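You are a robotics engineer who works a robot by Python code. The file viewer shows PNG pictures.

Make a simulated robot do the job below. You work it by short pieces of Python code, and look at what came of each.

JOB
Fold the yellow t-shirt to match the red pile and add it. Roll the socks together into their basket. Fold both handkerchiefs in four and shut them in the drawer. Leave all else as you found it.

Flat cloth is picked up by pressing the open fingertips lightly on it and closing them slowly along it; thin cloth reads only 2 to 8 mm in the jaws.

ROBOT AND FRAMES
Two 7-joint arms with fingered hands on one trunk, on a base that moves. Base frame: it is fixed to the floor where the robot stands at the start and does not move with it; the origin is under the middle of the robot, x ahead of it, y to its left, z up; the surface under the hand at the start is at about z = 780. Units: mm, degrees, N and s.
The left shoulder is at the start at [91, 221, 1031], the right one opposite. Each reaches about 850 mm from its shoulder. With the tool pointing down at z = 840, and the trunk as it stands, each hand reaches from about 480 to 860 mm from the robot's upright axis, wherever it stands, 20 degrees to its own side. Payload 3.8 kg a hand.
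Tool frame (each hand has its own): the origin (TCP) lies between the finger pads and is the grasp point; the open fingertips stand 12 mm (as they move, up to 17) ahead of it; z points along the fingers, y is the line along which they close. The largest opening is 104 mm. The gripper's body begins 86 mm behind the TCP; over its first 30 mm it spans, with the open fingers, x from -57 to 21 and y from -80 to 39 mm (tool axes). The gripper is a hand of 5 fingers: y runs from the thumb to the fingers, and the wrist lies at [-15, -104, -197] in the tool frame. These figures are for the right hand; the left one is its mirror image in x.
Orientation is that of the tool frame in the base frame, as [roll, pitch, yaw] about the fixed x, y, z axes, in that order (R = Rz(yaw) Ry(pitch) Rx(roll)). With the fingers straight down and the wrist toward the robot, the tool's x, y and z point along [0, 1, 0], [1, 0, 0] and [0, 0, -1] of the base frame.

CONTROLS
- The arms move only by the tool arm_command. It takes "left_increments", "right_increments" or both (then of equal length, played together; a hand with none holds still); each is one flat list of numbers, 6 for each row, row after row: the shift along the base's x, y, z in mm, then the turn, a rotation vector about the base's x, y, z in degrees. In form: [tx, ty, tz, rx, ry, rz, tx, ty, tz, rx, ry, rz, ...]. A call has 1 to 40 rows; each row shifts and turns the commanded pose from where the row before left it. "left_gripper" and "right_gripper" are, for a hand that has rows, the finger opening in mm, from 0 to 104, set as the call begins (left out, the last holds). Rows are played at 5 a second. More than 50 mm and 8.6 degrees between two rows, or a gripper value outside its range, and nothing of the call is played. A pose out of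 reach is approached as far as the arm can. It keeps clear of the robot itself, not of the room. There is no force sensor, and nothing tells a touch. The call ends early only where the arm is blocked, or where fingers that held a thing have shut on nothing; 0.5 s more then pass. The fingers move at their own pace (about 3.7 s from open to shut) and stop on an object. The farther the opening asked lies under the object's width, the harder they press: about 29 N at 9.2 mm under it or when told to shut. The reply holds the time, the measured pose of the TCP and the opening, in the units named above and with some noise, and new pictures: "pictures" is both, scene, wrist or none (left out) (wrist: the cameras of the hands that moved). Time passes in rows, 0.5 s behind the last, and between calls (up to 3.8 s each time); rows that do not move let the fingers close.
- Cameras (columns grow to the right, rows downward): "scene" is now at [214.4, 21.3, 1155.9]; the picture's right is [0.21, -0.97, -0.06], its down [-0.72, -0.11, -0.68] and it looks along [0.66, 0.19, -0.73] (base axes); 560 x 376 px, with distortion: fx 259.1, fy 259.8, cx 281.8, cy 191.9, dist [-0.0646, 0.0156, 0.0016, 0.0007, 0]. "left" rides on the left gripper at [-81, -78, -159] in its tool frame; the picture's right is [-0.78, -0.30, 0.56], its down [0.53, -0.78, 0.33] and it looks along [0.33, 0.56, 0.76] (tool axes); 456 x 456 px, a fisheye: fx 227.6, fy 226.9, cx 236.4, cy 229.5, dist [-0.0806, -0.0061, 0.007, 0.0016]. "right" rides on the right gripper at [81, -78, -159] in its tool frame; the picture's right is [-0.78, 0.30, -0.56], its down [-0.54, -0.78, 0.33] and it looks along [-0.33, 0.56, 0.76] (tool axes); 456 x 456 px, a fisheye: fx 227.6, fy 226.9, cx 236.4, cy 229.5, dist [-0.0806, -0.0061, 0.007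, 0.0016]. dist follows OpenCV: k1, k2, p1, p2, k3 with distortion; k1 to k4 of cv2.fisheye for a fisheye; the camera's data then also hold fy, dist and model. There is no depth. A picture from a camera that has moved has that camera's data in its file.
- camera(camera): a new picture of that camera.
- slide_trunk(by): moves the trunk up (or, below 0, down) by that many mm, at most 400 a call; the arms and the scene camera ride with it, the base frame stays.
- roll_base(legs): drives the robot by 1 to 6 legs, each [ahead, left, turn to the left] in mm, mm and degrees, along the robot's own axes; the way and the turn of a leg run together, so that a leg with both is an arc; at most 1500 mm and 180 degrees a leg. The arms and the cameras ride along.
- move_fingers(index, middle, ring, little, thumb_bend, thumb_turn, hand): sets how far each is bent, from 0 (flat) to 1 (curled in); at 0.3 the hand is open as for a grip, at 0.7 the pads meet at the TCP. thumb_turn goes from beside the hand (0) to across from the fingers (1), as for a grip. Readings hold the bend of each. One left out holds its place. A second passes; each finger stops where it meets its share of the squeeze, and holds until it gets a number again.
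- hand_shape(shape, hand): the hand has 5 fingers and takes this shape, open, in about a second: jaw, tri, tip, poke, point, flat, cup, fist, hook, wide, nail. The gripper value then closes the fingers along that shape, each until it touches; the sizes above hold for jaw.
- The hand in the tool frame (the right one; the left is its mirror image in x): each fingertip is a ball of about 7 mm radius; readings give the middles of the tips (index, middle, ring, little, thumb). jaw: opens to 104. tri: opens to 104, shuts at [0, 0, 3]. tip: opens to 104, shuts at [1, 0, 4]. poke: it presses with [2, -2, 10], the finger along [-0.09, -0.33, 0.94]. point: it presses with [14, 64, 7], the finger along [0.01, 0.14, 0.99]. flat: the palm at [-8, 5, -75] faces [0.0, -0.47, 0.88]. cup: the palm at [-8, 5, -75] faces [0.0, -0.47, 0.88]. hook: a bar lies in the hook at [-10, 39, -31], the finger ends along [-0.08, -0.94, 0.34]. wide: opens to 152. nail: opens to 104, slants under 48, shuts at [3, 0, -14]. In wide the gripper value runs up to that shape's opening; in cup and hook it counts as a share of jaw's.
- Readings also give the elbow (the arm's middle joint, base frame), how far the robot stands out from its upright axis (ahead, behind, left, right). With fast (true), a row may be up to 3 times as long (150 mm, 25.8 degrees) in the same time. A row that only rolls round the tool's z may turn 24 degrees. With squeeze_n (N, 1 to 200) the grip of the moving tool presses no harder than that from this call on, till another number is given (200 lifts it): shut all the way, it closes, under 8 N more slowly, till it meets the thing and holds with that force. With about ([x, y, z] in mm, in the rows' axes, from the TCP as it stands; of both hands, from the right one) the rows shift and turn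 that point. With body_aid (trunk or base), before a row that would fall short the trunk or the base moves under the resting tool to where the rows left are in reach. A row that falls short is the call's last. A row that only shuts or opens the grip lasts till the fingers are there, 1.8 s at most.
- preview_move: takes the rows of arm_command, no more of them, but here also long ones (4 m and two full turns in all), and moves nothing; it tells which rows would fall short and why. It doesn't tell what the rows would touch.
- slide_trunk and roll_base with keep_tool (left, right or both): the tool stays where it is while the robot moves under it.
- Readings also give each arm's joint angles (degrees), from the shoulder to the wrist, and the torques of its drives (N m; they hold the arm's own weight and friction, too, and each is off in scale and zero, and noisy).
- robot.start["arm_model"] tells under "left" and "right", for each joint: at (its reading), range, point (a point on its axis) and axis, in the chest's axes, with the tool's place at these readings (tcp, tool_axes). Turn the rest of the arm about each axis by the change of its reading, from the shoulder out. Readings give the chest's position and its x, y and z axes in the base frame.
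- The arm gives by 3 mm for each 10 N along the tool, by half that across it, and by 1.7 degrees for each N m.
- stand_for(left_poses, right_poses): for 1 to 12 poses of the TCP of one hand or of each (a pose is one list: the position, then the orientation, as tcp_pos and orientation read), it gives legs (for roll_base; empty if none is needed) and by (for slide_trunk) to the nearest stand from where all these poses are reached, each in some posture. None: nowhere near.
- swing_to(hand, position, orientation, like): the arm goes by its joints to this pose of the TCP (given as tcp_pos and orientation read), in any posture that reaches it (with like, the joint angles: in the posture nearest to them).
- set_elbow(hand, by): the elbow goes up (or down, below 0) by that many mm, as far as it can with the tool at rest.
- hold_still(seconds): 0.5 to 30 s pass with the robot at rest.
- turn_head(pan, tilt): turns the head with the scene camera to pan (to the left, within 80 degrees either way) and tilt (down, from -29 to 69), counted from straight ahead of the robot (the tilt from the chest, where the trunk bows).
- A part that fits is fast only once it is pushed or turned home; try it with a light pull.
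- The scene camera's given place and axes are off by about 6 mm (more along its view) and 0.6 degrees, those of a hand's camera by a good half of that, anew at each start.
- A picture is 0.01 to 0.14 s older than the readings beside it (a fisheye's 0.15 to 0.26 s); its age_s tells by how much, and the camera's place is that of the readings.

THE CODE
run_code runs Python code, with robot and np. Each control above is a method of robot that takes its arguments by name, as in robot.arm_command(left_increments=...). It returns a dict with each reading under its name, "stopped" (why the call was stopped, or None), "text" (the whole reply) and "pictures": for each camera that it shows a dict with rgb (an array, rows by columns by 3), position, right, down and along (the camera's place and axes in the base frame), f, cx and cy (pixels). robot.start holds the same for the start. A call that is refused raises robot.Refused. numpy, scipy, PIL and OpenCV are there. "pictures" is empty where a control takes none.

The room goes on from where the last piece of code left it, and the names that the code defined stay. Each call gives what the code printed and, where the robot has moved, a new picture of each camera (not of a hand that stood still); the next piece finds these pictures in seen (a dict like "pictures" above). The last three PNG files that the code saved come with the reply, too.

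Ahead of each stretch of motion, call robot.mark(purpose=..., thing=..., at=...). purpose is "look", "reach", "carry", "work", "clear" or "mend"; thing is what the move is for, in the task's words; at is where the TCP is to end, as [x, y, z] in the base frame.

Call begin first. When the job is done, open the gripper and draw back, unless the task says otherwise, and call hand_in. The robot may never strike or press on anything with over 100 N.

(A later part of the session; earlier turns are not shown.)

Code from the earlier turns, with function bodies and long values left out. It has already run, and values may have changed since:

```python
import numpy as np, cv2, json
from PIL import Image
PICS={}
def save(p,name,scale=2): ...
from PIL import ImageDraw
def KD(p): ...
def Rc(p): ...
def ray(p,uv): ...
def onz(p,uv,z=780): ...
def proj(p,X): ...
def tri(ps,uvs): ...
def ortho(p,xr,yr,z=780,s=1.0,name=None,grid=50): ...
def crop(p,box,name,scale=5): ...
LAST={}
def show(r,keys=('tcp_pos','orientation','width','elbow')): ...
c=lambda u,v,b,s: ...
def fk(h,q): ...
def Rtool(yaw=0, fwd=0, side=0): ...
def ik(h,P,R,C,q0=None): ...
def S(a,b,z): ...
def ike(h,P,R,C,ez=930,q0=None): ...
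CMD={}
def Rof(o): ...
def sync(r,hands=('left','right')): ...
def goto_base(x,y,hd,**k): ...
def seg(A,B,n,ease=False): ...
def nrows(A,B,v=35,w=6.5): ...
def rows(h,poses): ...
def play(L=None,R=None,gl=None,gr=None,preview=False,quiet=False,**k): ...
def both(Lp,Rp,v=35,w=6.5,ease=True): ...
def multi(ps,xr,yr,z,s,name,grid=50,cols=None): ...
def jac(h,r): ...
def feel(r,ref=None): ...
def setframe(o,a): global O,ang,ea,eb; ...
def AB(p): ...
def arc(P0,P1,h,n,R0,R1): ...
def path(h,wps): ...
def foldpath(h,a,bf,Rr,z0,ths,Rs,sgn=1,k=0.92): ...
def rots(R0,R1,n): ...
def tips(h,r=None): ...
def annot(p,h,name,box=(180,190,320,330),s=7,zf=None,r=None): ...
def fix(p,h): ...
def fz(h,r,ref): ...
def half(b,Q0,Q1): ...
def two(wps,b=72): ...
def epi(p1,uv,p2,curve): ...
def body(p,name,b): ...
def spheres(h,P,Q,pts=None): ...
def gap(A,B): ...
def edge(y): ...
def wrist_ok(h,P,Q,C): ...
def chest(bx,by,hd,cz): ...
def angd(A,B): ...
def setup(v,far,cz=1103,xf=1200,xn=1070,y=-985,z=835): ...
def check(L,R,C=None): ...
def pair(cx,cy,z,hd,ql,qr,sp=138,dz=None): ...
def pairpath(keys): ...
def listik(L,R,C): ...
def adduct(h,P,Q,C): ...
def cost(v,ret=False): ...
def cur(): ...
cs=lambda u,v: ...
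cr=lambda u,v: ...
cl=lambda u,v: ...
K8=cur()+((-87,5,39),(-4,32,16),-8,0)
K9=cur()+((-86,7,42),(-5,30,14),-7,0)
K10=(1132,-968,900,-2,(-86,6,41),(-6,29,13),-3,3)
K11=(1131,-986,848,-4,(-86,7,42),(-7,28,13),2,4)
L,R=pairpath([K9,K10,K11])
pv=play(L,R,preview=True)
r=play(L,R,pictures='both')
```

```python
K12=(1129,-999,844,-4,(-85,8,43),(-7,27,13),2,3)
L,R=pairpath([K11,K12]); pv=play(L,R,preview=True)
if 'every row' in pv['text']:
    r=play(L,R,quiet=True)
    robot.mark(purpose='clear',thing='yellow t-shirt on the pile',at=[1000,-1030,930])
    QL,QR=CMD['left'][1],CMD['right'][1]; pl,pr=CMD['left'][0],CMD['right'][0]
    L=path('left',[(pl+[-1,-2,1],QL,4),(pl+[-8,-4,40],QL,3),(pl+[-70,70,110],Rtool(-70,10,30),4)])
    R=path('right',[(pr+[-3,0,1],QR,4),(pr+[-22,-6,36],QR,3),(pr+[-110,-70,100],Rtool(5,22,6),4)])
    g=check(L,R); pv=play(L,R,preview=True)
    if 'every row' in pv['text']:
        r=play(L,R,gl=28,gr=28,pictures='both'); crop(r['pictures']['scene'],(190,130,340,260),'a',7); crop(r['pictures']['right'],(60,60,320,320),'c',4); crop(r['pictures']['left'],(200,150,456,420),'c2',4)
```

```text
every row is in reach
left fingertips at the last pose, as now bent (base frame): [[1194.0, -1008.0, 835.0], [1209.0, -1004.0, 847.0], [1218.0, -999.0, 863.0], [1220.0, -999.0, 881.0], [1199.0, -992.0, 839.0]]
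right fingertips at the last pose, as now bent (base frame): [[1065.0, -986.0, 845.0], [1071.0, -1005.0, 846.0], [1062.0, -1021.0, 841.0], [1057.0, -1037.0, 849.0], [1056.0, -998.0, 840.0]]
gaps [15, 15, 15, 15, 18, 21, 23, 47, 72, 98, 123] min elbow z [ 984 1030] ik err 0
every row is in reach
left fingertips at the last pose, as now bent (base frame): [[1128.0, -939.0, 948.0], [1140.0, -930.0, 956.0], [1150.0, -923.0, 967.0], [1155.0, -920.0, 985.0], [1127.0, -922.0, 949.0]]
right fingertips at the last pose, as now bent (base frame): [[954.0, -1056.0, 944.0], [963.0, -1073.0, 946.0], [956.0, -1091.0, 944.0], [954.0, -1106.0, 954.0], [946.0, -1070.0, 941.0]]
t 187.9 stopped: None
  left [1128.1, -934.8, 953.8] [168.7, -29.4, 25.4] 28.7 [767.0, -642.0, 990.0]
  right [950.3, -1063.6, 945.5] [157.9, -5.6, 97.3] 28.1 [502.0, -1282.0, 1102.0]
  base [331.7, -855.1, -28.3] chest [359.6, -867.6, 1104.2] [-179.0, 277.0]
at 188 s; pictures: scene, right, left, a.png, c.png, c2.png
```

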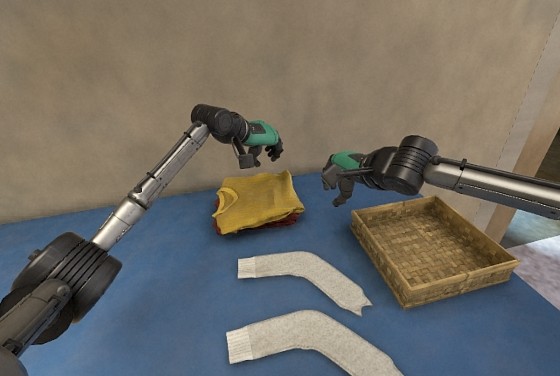

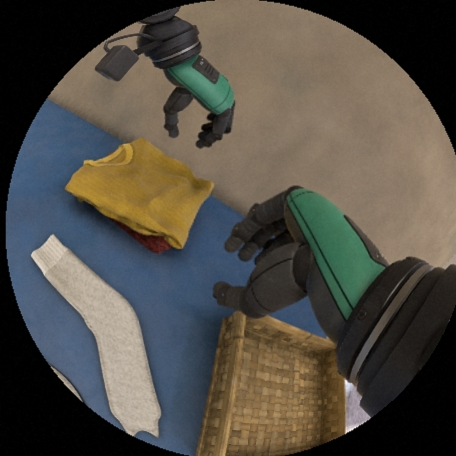

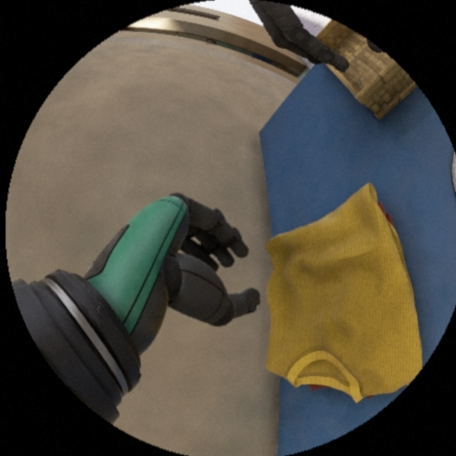

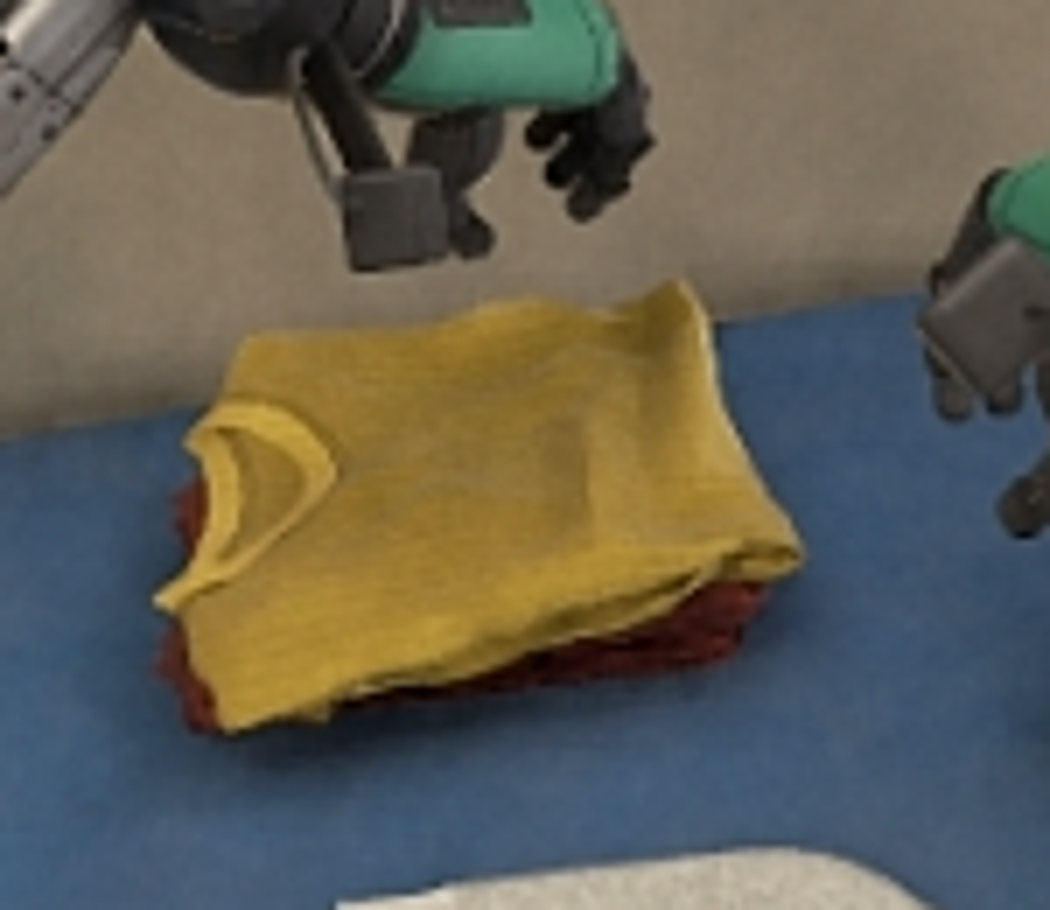

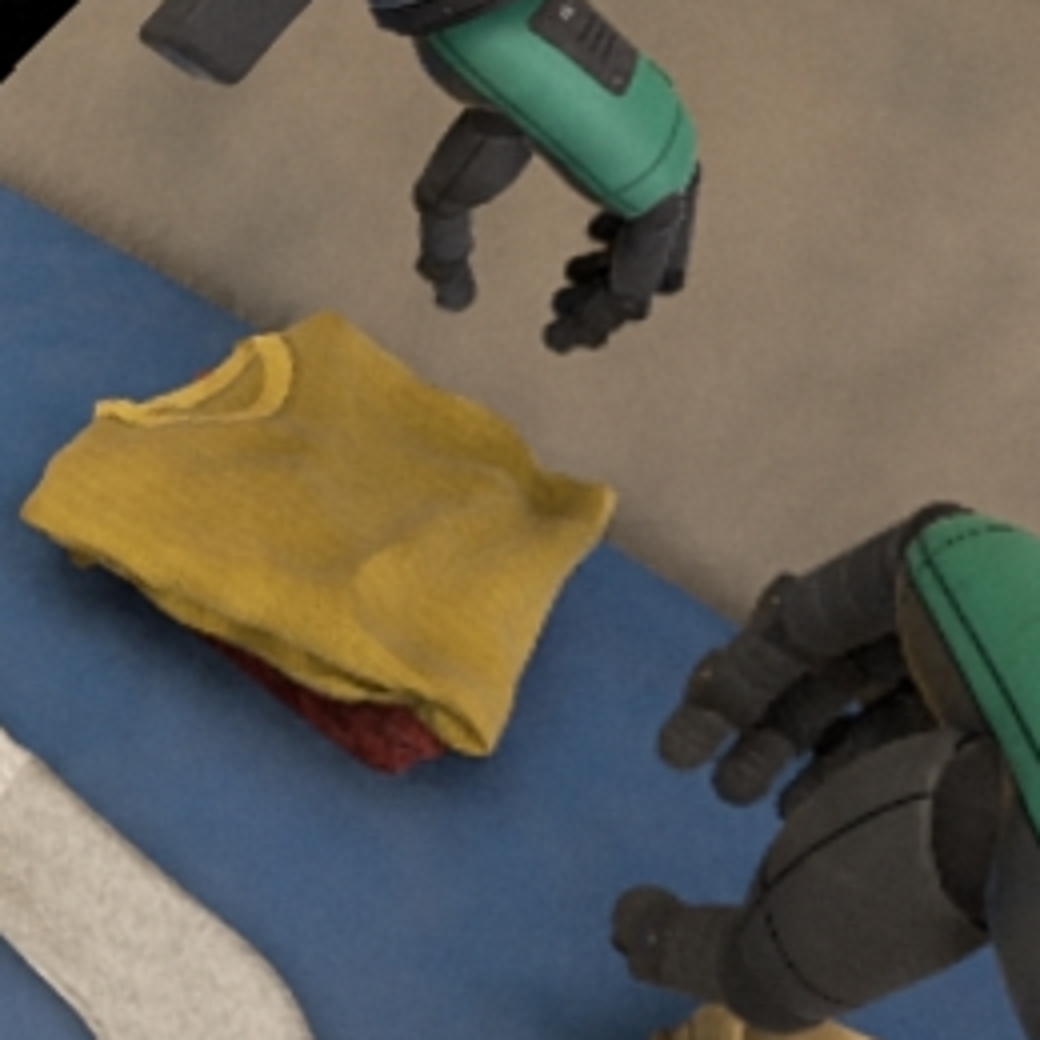

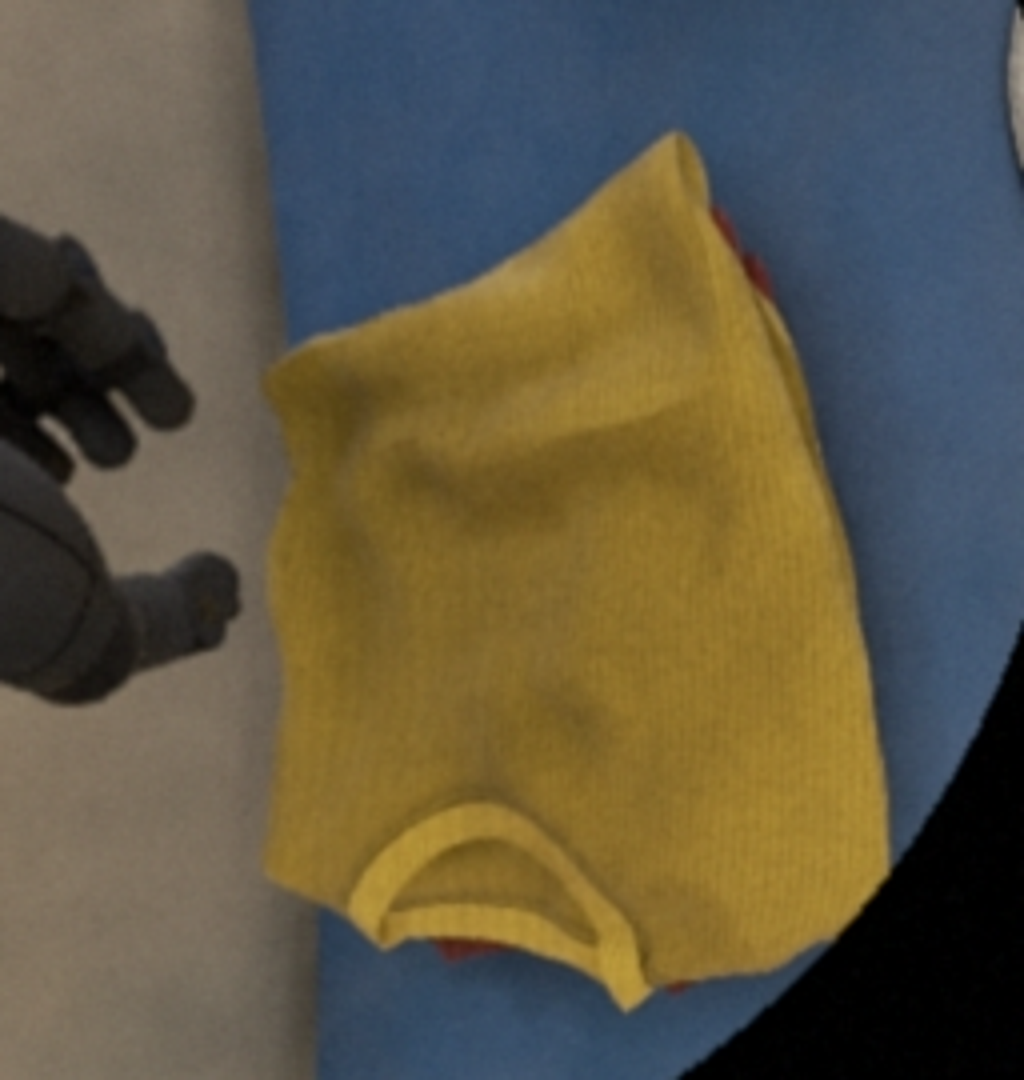

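```python
sE,lE,rE=seen['scene'],fix(seen['left'],'left'),fix(seen['right'],'right')
cs=lambda u,v:c(u,v,(190,130),7); cr=lambda u,v:c(u,v,(60,60),4); cl=lambda u,v:c(u,v,(200,150),4)
for nm,a,b,d in[('near shoulder',(228,730),(22,515),(888,872)),('far shoulder',(245,337),(328,313),(267,875)),('far fold',(682,282),(615,492),(267,372)),('near fold',(803,555),(490,752),(680,133)),('tip near',(155,600),(97,408),(630,1008)),('tip far',(185,442),(248,343),(385,945))]:
    X,e=tri([sE,rE,lE],[cs(*a),cr(*b),cl(*d)]); print(nm,X.round(),e)
multi([sE,PICS['socks']],(580,1100),(-1450,-780),783,1.1,'m',grid=50)
```

```text
near shoulder [1014. -812.  823.] [3.4, 3.1, 6.2]
far shoulder [1247. -811.  852.] [1.3, 1.2, 2.2]
far fold [ 1240. -1011.   856.] [2.2, 2.4, 1.6]
near fold [ 1054. -1025.   831.] [1.5, 1.2, 2.1]
tip near [1091. -778.  827.] [0.4, 1.5, 1.8]
tip far [1213. -781.  823.] [0.9, 4.2, 4.1]
at 188 s; pictures: m.png
```

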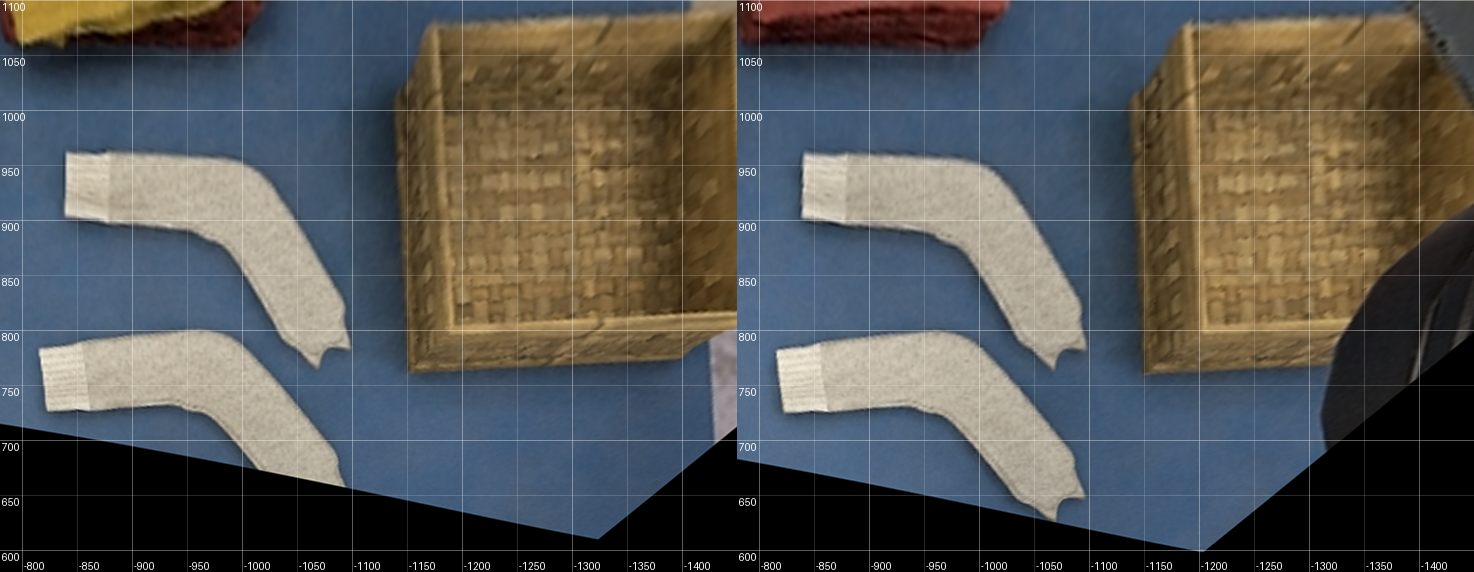

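```python
def outline(im_list,xr,yr,s,poly):
    I=Image.open('m.png'); d=ImageDraw.Draw(I); w=I.width//im_list
    for k in range(im_list): d.line([(k*w+(yr[1]-y)*s,(xr[1]-x)*s) for x,y in poly+poly[:1]],fill=(255,0,0),width=1)
    I.save('m.png')
PILE=[(1042,-797),(1078,-773),(1182,-770),(1240,-798),(1242,-1012),(1052,-1015)]
multi([lE,rE,sE],(980,1290),(-1050,-750),830,1.7,'m',grid=20); outline(3,(980,1290),(-1050,-750),1.7,PILE)
```

```text
at 188 s; pictures: m.png
```

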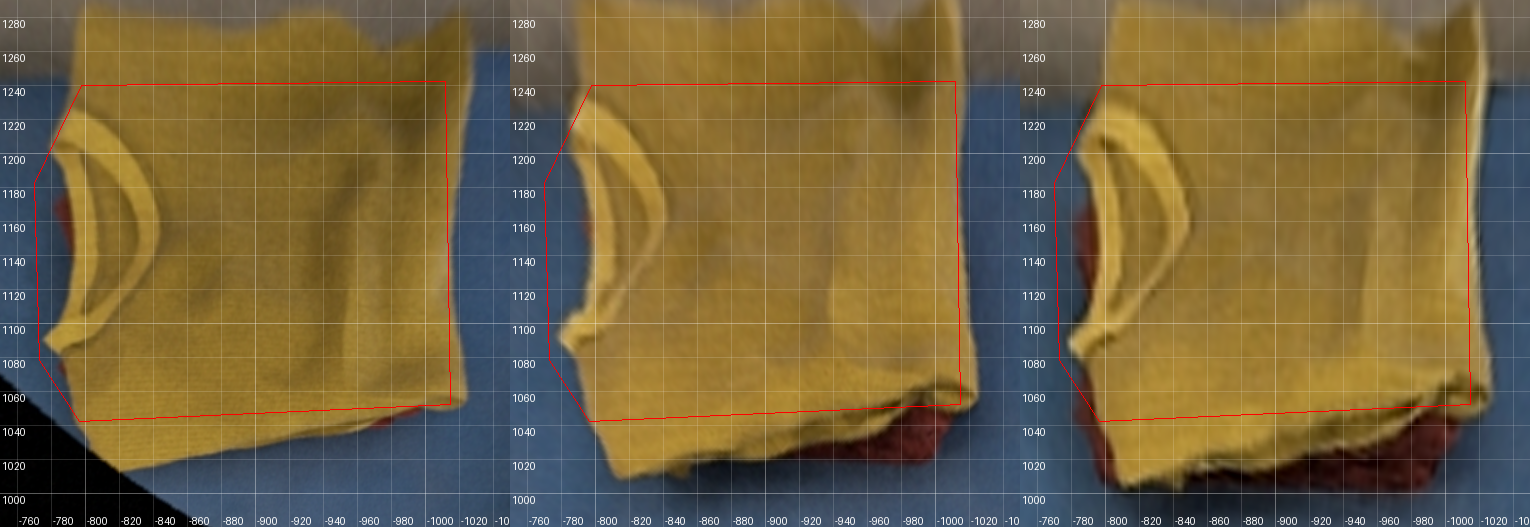

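```python
robot.mark(purpose='look',thing='yellow t-shirt on the pile, open end',at=[1150,-700,880])
L=path('left',[((1125,-800,945),Rtool(-75,20,22),4),((1150,-700,885),Rtool(-80,35,18),4)])
g=check(L,None); pv=play(L,None,preview=True)
if 'every row' in pv['text']:
    r=play(L,None,pictures='both'); lF=fix(r['pictures']['left'],'left'); print(lF['position']); crop(lF,(190,130,430,340),'c2',5)
```

```text
gaps [155, 189, 222, 254, 282, 312, 342, 343] min elbow z [ 966 1102] ik err 0
every row is in reach
left fingertips at the last pose, as now bent (base frame): [[1149.0, -721.0, 892.0], [1165.0, -715.0, 897.0], [1178.0, -708.0, 904.0], [1188.0, -699.0, 919.0], [1148.0, -683.0, 869.0]]
t 190.2 stopped: None
  left [1149.7, -700.5, 884.8] [143.4, -14.7, 20.7] 28.7 [746.0, -576.9, 987.0]
  right [949.8, -1063.4, 946.1] [157.9, -5.6, 97.3] 28.1 [500.9, -1283.0, 1102.1]
  base [331.7, -855.1, -28.3] chest [359.4, -867.5, 1104.2] [-179.0, 277.0]
[1002.  -588.   942.3]
at 190 s; pictures: scene, left, c2.png
```

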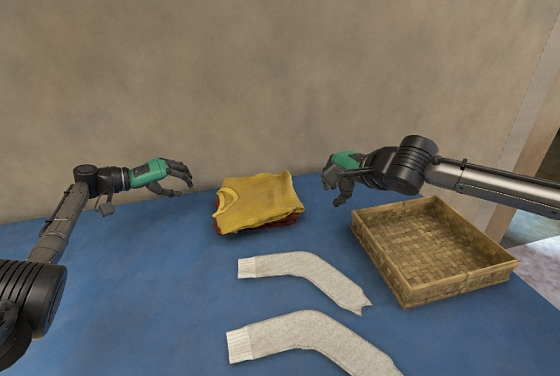

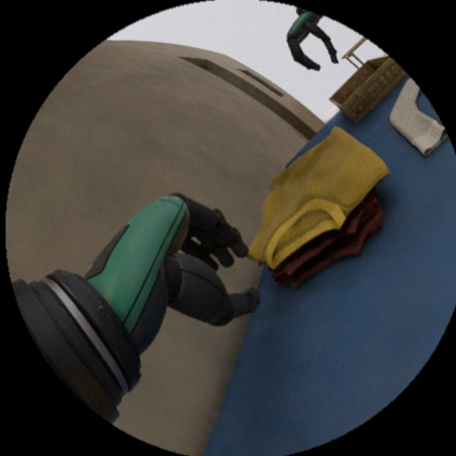

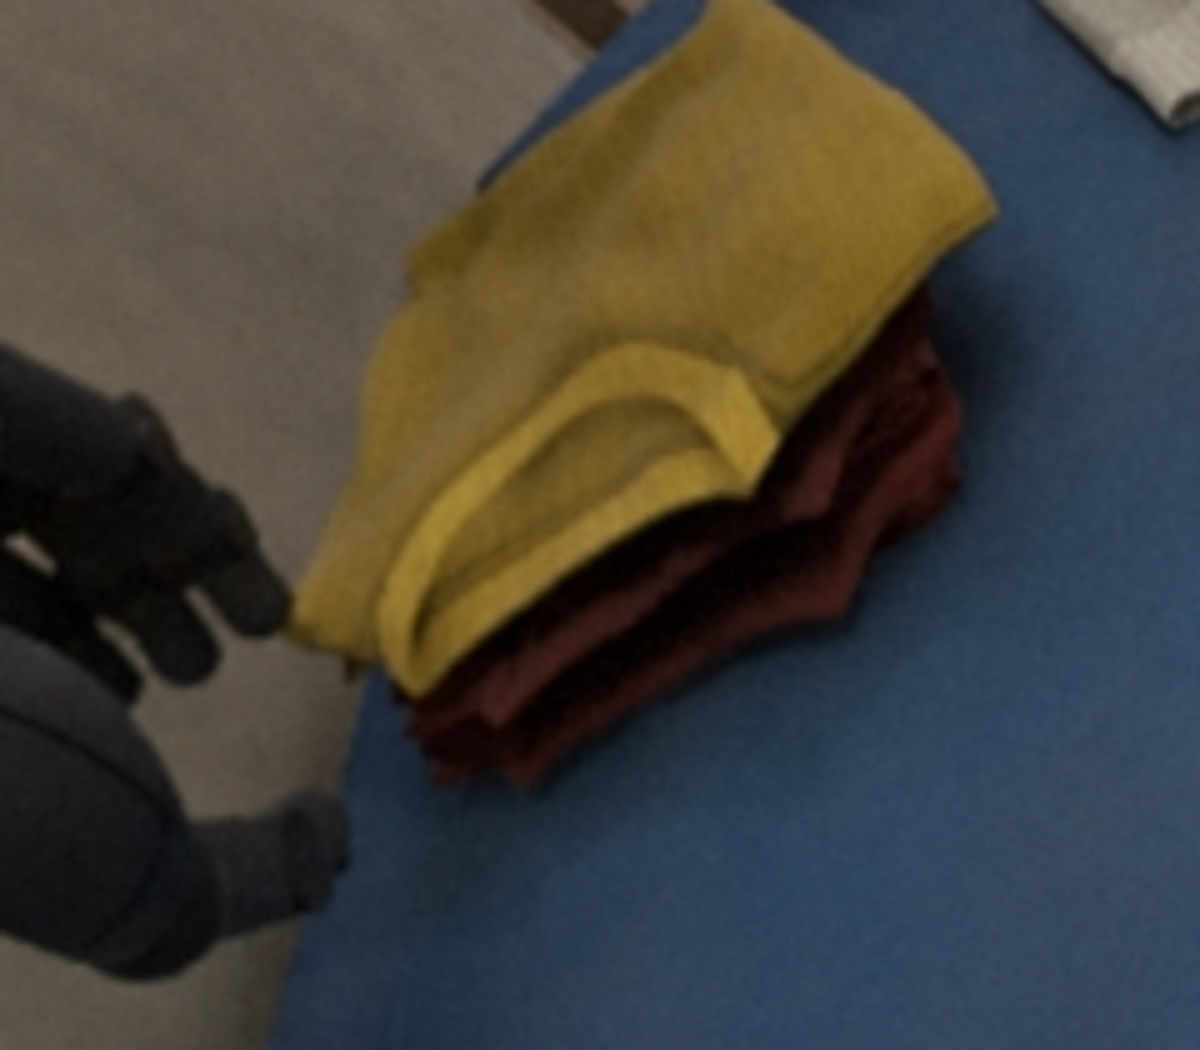

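```python
cf=lambda u,v:c(u,v,(190,130),5)
for nm,a,b,d,f in[('near shoulder',(228,730),(22,515),(888,872),(997,210)),('far shoulder',(245,337),(328,313),(267,875),(292,625)),('far fold',(682,282),(615,492),(267,372),(408,265)),('tip near',(155,600),(97,408),(630,1008),(750,497)),('tip far',(185,442),(248,343),(385,945),(418,697))]:
    X,e=tri([sE,rE,lE,lF],[cs(*a),cr(*b),cl(*d),cf(*f)]); print(nm,X.round(),e)
for z in(812,820,830): print(z,onz(lF,[cf(350,672),cf(410,735),cf(490,722),cf(820,515)],z).round().tolist())
im=Image.fromarray(np.clip((lF['rgb']/255.)**0.5*255,0,255).astype(np.uint8)).crop((230,150,400,300)).resize((1190,1050),Image.BICUBIC); im.save('c.png')
```

```text
near shoulder [1016. -810.  818.] [2.8, 4.5, 6.7, 4.4]
far shoulder [1249. -811.  850.] [2.4, 0.9, 3.0, 4.6]
far fold [ 1237. -1010.   857.] [2.0, 2.6, 2.0, 1.2]
tip near [1095. -774.  821.] [3.4, 1.6, 2.2, 3.5]
tip far [1212. -781.  822.] [0.8, 5.4, 3.7, 4.8]
812 [[1267.0, -827.0, 812.0], [1219.0, -777.0, 812.0], [1183.0, -763.0, 812.0], [1080.0, -762.0, 812.0]]
820 [[1251.0, -812.0, 820.0], [1206.0, -765.0, 820.0], [1172.0, -752.0, 820.0], [1075.0, -752.0, 820.0]]
830 [[1231.0, -794.0, 830.0], [1189.0, -750.0, 830.0], [1158.0, -739.0, 830.0], [1069.0, -738.0, 830.0]]
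at 190 s; pictures: c.png
```

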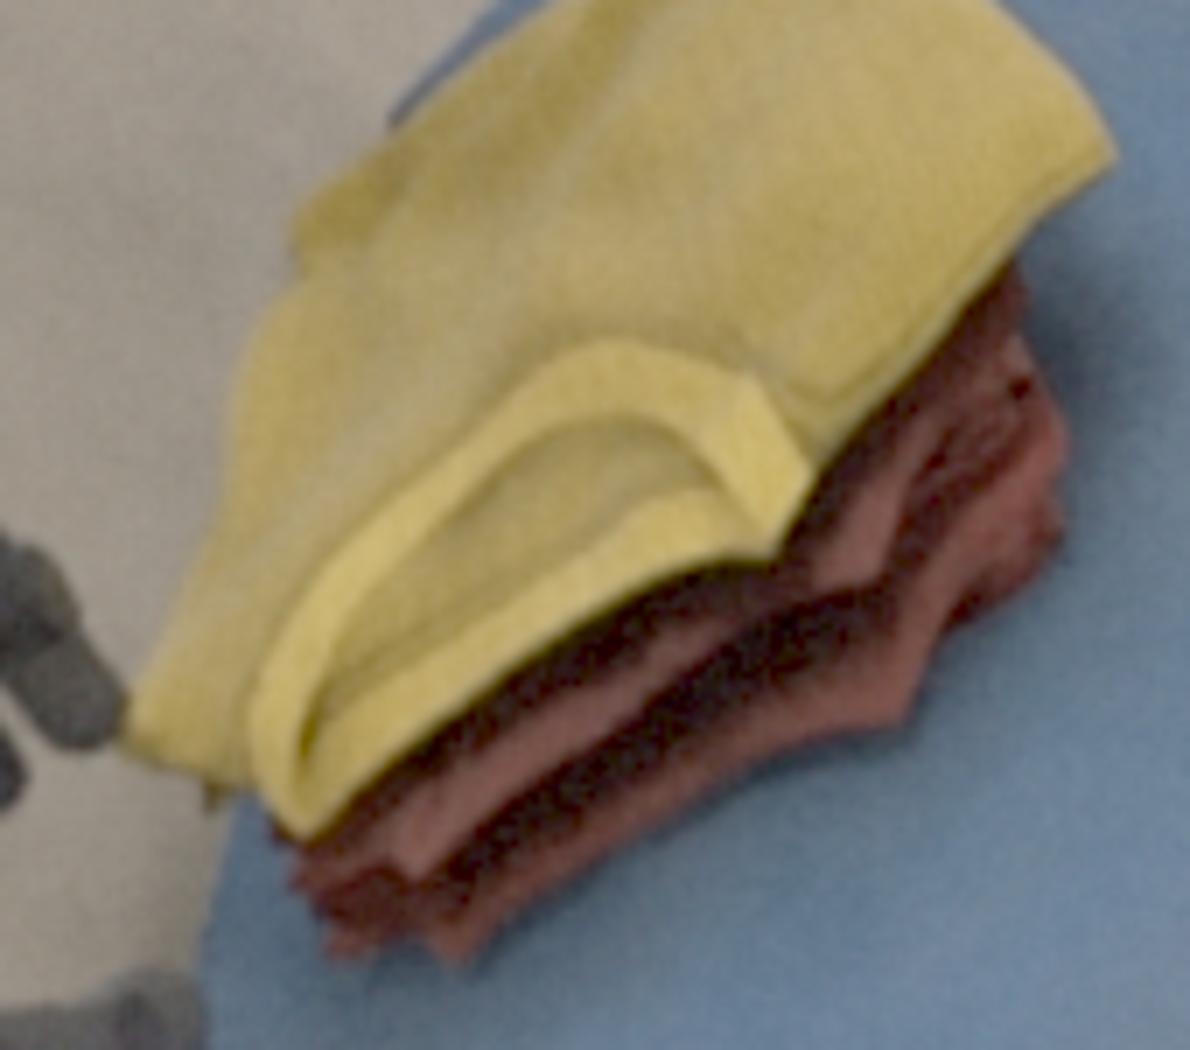

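```python
robot.mark(purpose='mend',thing='yellow t-shirt, tuck in its near edge',at=[1052,-848,827])
Q=Rtool(-4,5,0)
L=path('left',[((1040,-740,880),Rtool(-45,18,8),6),((985,-846,860),Q,7),((992,-846,827),Q,2)])
g=check(L,None); pv=play(L,None,preview=True)
if 'every row' in pv['text'] and g>20:
    ref=play(L,None,gl=0,pictures='both'); annot(fix(ref['pictures']['left'],'left'),'left','c2',(180,90,420,330),s=4)
    rG=fix(robot.camera(camera='right')['pictures']['right'],'right'); annot(rG,'left','c',(30,110,230,290),s=5)
```

```text
gaps [358, 344, 326, 296, 267, 239, 210, 181, 154, 129, 106, 86, 70, 80, 91] min elbow z [ 893 1102] ik err 0
every row is in reach
left fingertips at the last pose, as now bent (base frame): [[1013.0, -853.0, 825.0], [1014.0, -836.0, 825.0], [1016.0, -820.0, 829.0], [1018.0, -804.0, 841.0], [969.0, -844.0, 822.0]]
t 193.7 stopped: None
  left [991.2, -845.8, 827.0] [175.2, -0.1, 85.8] 0.0 [697.1, -556.8, 925.9]
  right [949.9, -1063.5, 945.7] [157.9, -5.6, 97.3] 28.1 [500.9, -1283.0, 1102.1]
  base [331.7, -855.1, -28.3] chest [359.7, -867.7, 1103.7] [-179.0, 277.0]
at 194 s; pictures: scene, left, c2.png, c.png
```

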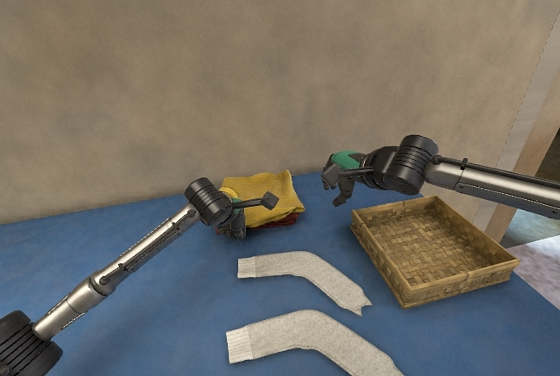

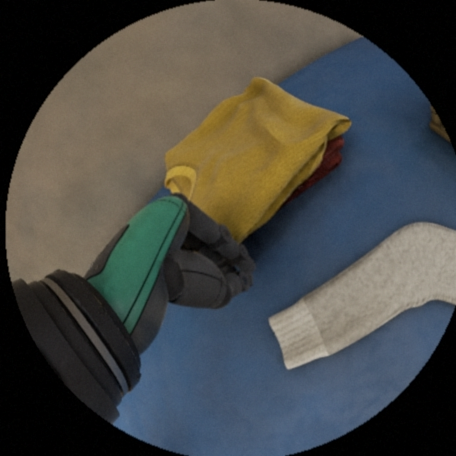

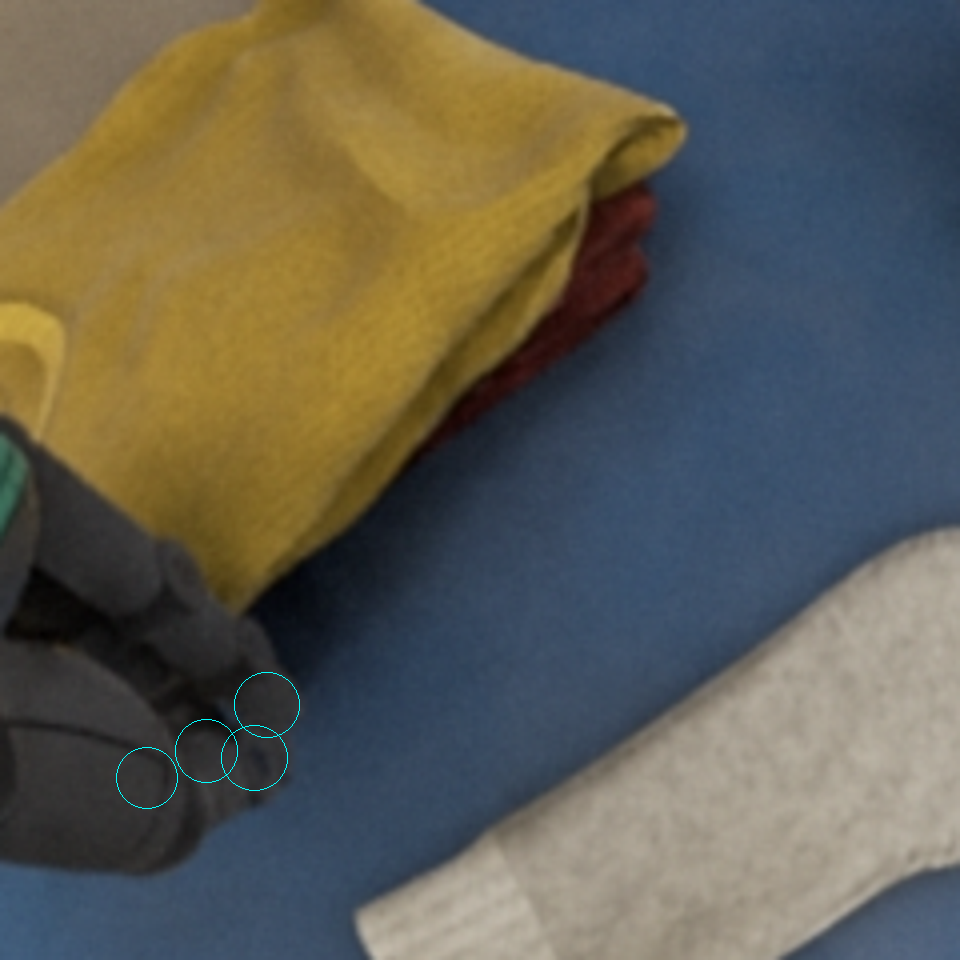

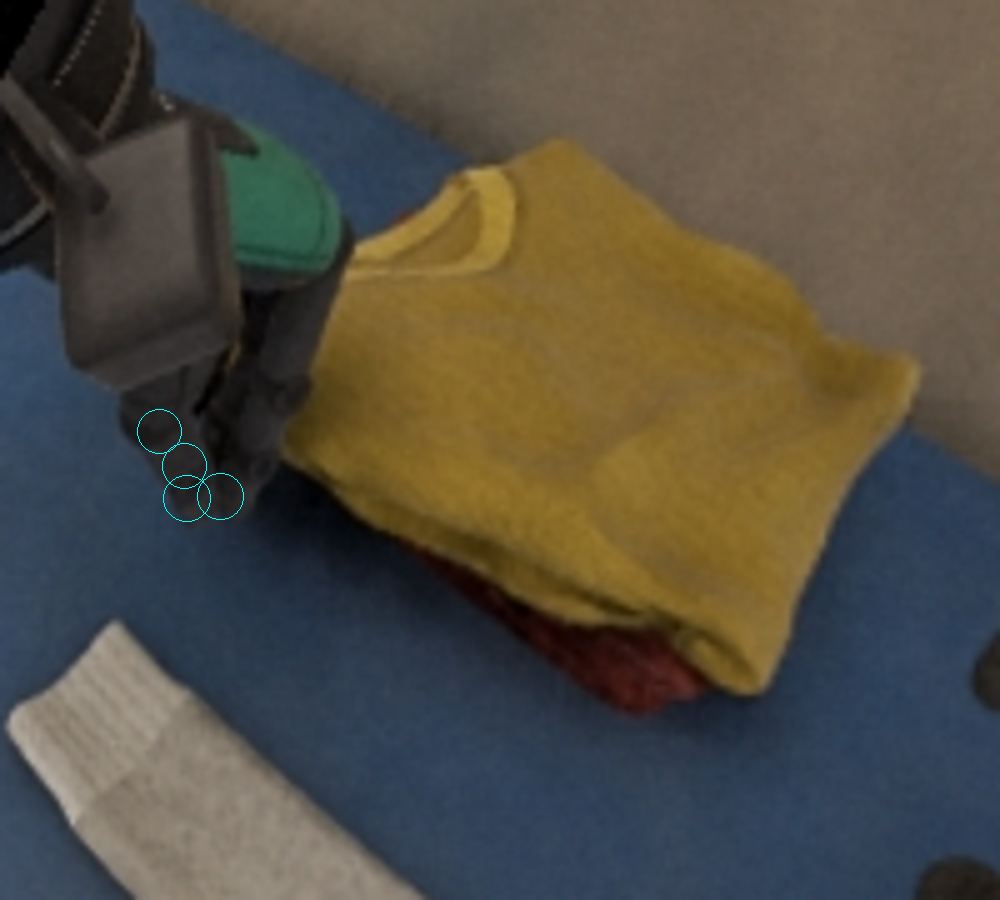

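```python
Q=Rtool(-4,22,0)
L=path('left',[((970,-848,816),Q,5),((975,-848,815),Q,2),((1028,-851,816),Q,7)])
r=play(L,None,gl=40,pictures='both'); feel(r,ref); print(tips('left').round())
annot(fix(r['pictures']['left'],'left'),'left','c2',(150,90,390,330),s=4)
rG=fix(robot.camera(camera='right')['pictures']['right'],'right'); annot(rG,'left','c',(30,110,230,290),s=5)
```

```text
t 197.1 stopped: None
  left [1027.0, -850.4, 816.6] [158.2, 0.2, 86.0] 39.4 [682.1, -548.9, 917.1]
  right [949.6, -1063.5, 945.8] [157.9, -5.6, 97.3] 28.1 [500.9, -1283.0, 1102.1]
  base [331.7, -855.1, -28.3] chest [359.1, -867.5, 1104.2] [-179.0, 277.0]
left cmd [1028. -851.  816.] err [-1.   0.6  0.6] w 39.4 tipz [  4.    3.7  -0.3 -12.4   2.9] tau [7.25, 4.65, 6.53, 3.13, -0.54, 0.35, 0.09] F~[-0.3 -0.5  0.9]
right cmd [  950.2 -1064.2   946. ] err [-0.6  0.7 -0.2] w 28.1 tipz [  3.5   3.6  -0.5 -13.4   2.7] tau [15.77, 0.8, 7.54, 0.32, -0.48, 0.79, -0.08] F~[ 0.6 -0.1 -0.2]
[[1052. -859.  822.]
 [1054. -840.  823.]
 [1054. -825.  827.]
 [1053. -810.  839.]
 [1002. -848.  803.]]
at 197 s; pictures: scene, left, c2.png, c.png
```

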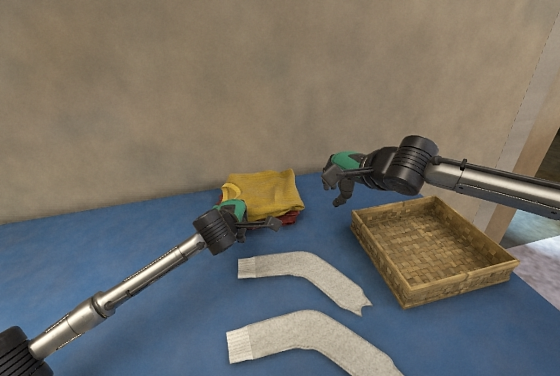

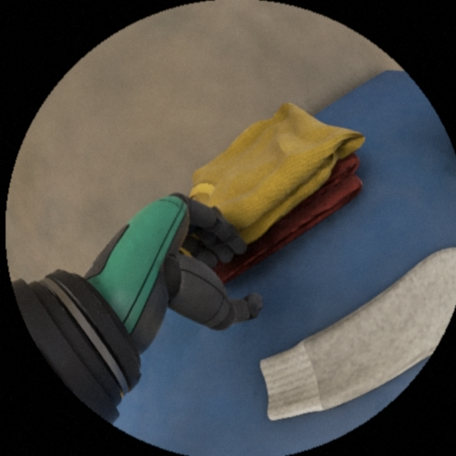

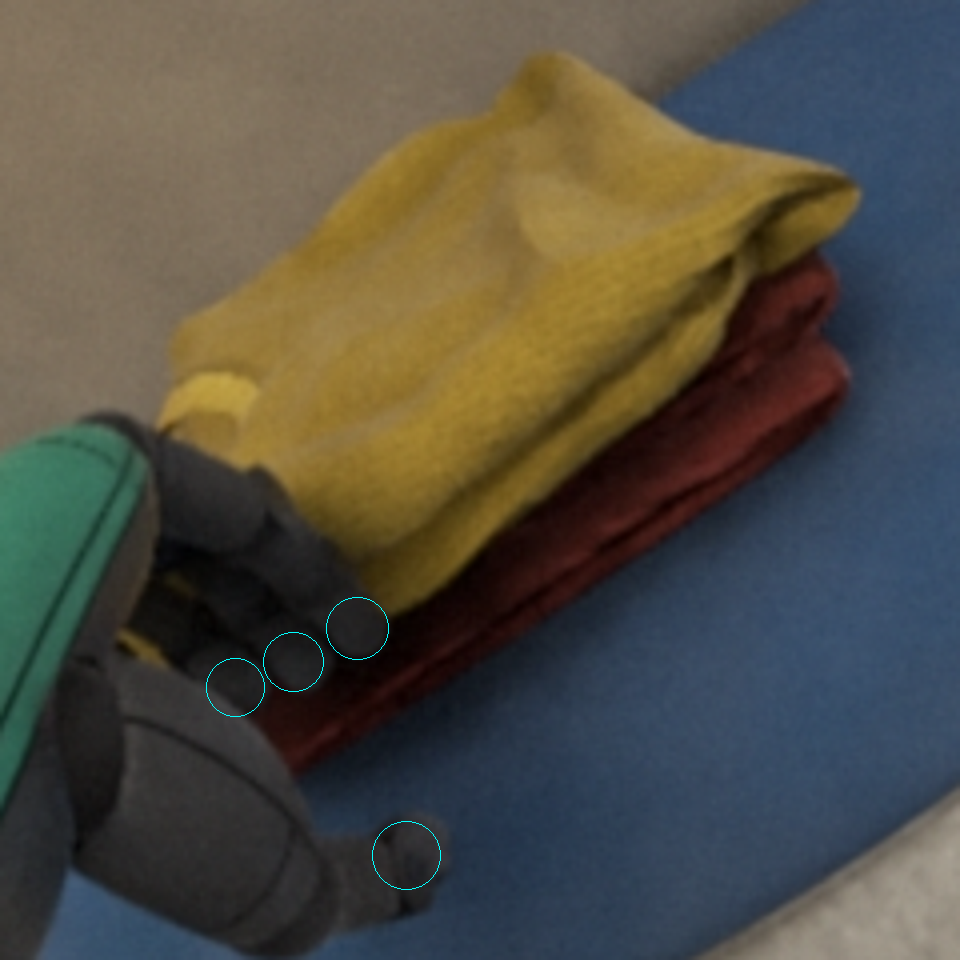

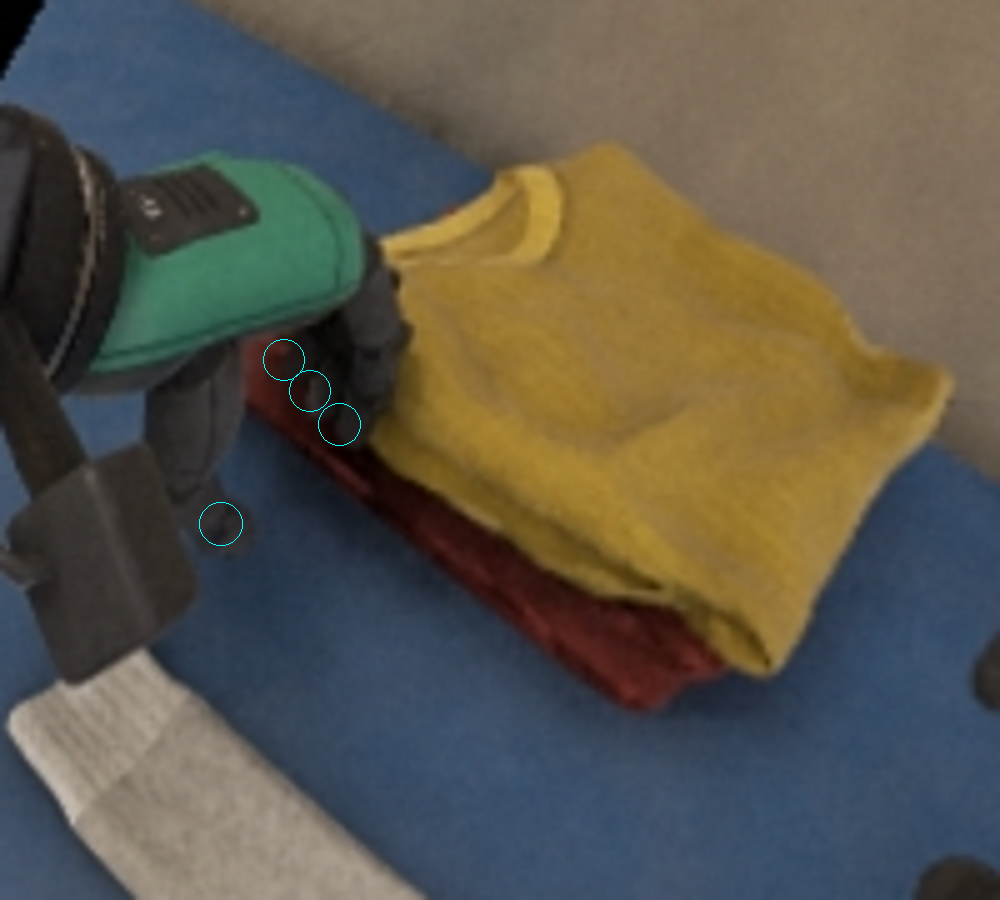

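```python
L=path('left',[((1008,-848,820),Q,2),((1030,-830,905),Rtool(-25,15,0),4),((1110,-800,960),Rtool(-45,10,10),4)])
r=play(L,None,pictures='both')
sG,lG,rG=r['pictures']['scene'],fix(r['pictures']['left'],'left'),fix(robot.camera(camera='right')['pictures']['right'],'right')
crop(sG,(190,130,340,260),'a',7); crop(rG,(60,90,260,290),'c',5); crop(lG,(220,130,420,380),'c2',4)
```

```text
t 200.4 stopped: None
  left [1111.0, -799.1, 958.7] [169.8, -9.9, 46.9] 41.2 [743.1, -556.0, 1007.0]
  right [949.9, -1063.4, 945.8] [157.9, -5.6, 97.3] 28.1 [500.9, -1283.0, 1102.1]
  base [331.7, -855.1, -28.3] chest [359.5, -867.5, 1104.2] [-179.0, 277.0]
at 200 s; pictures: scene, left, a.png, c.png, c2.png
```

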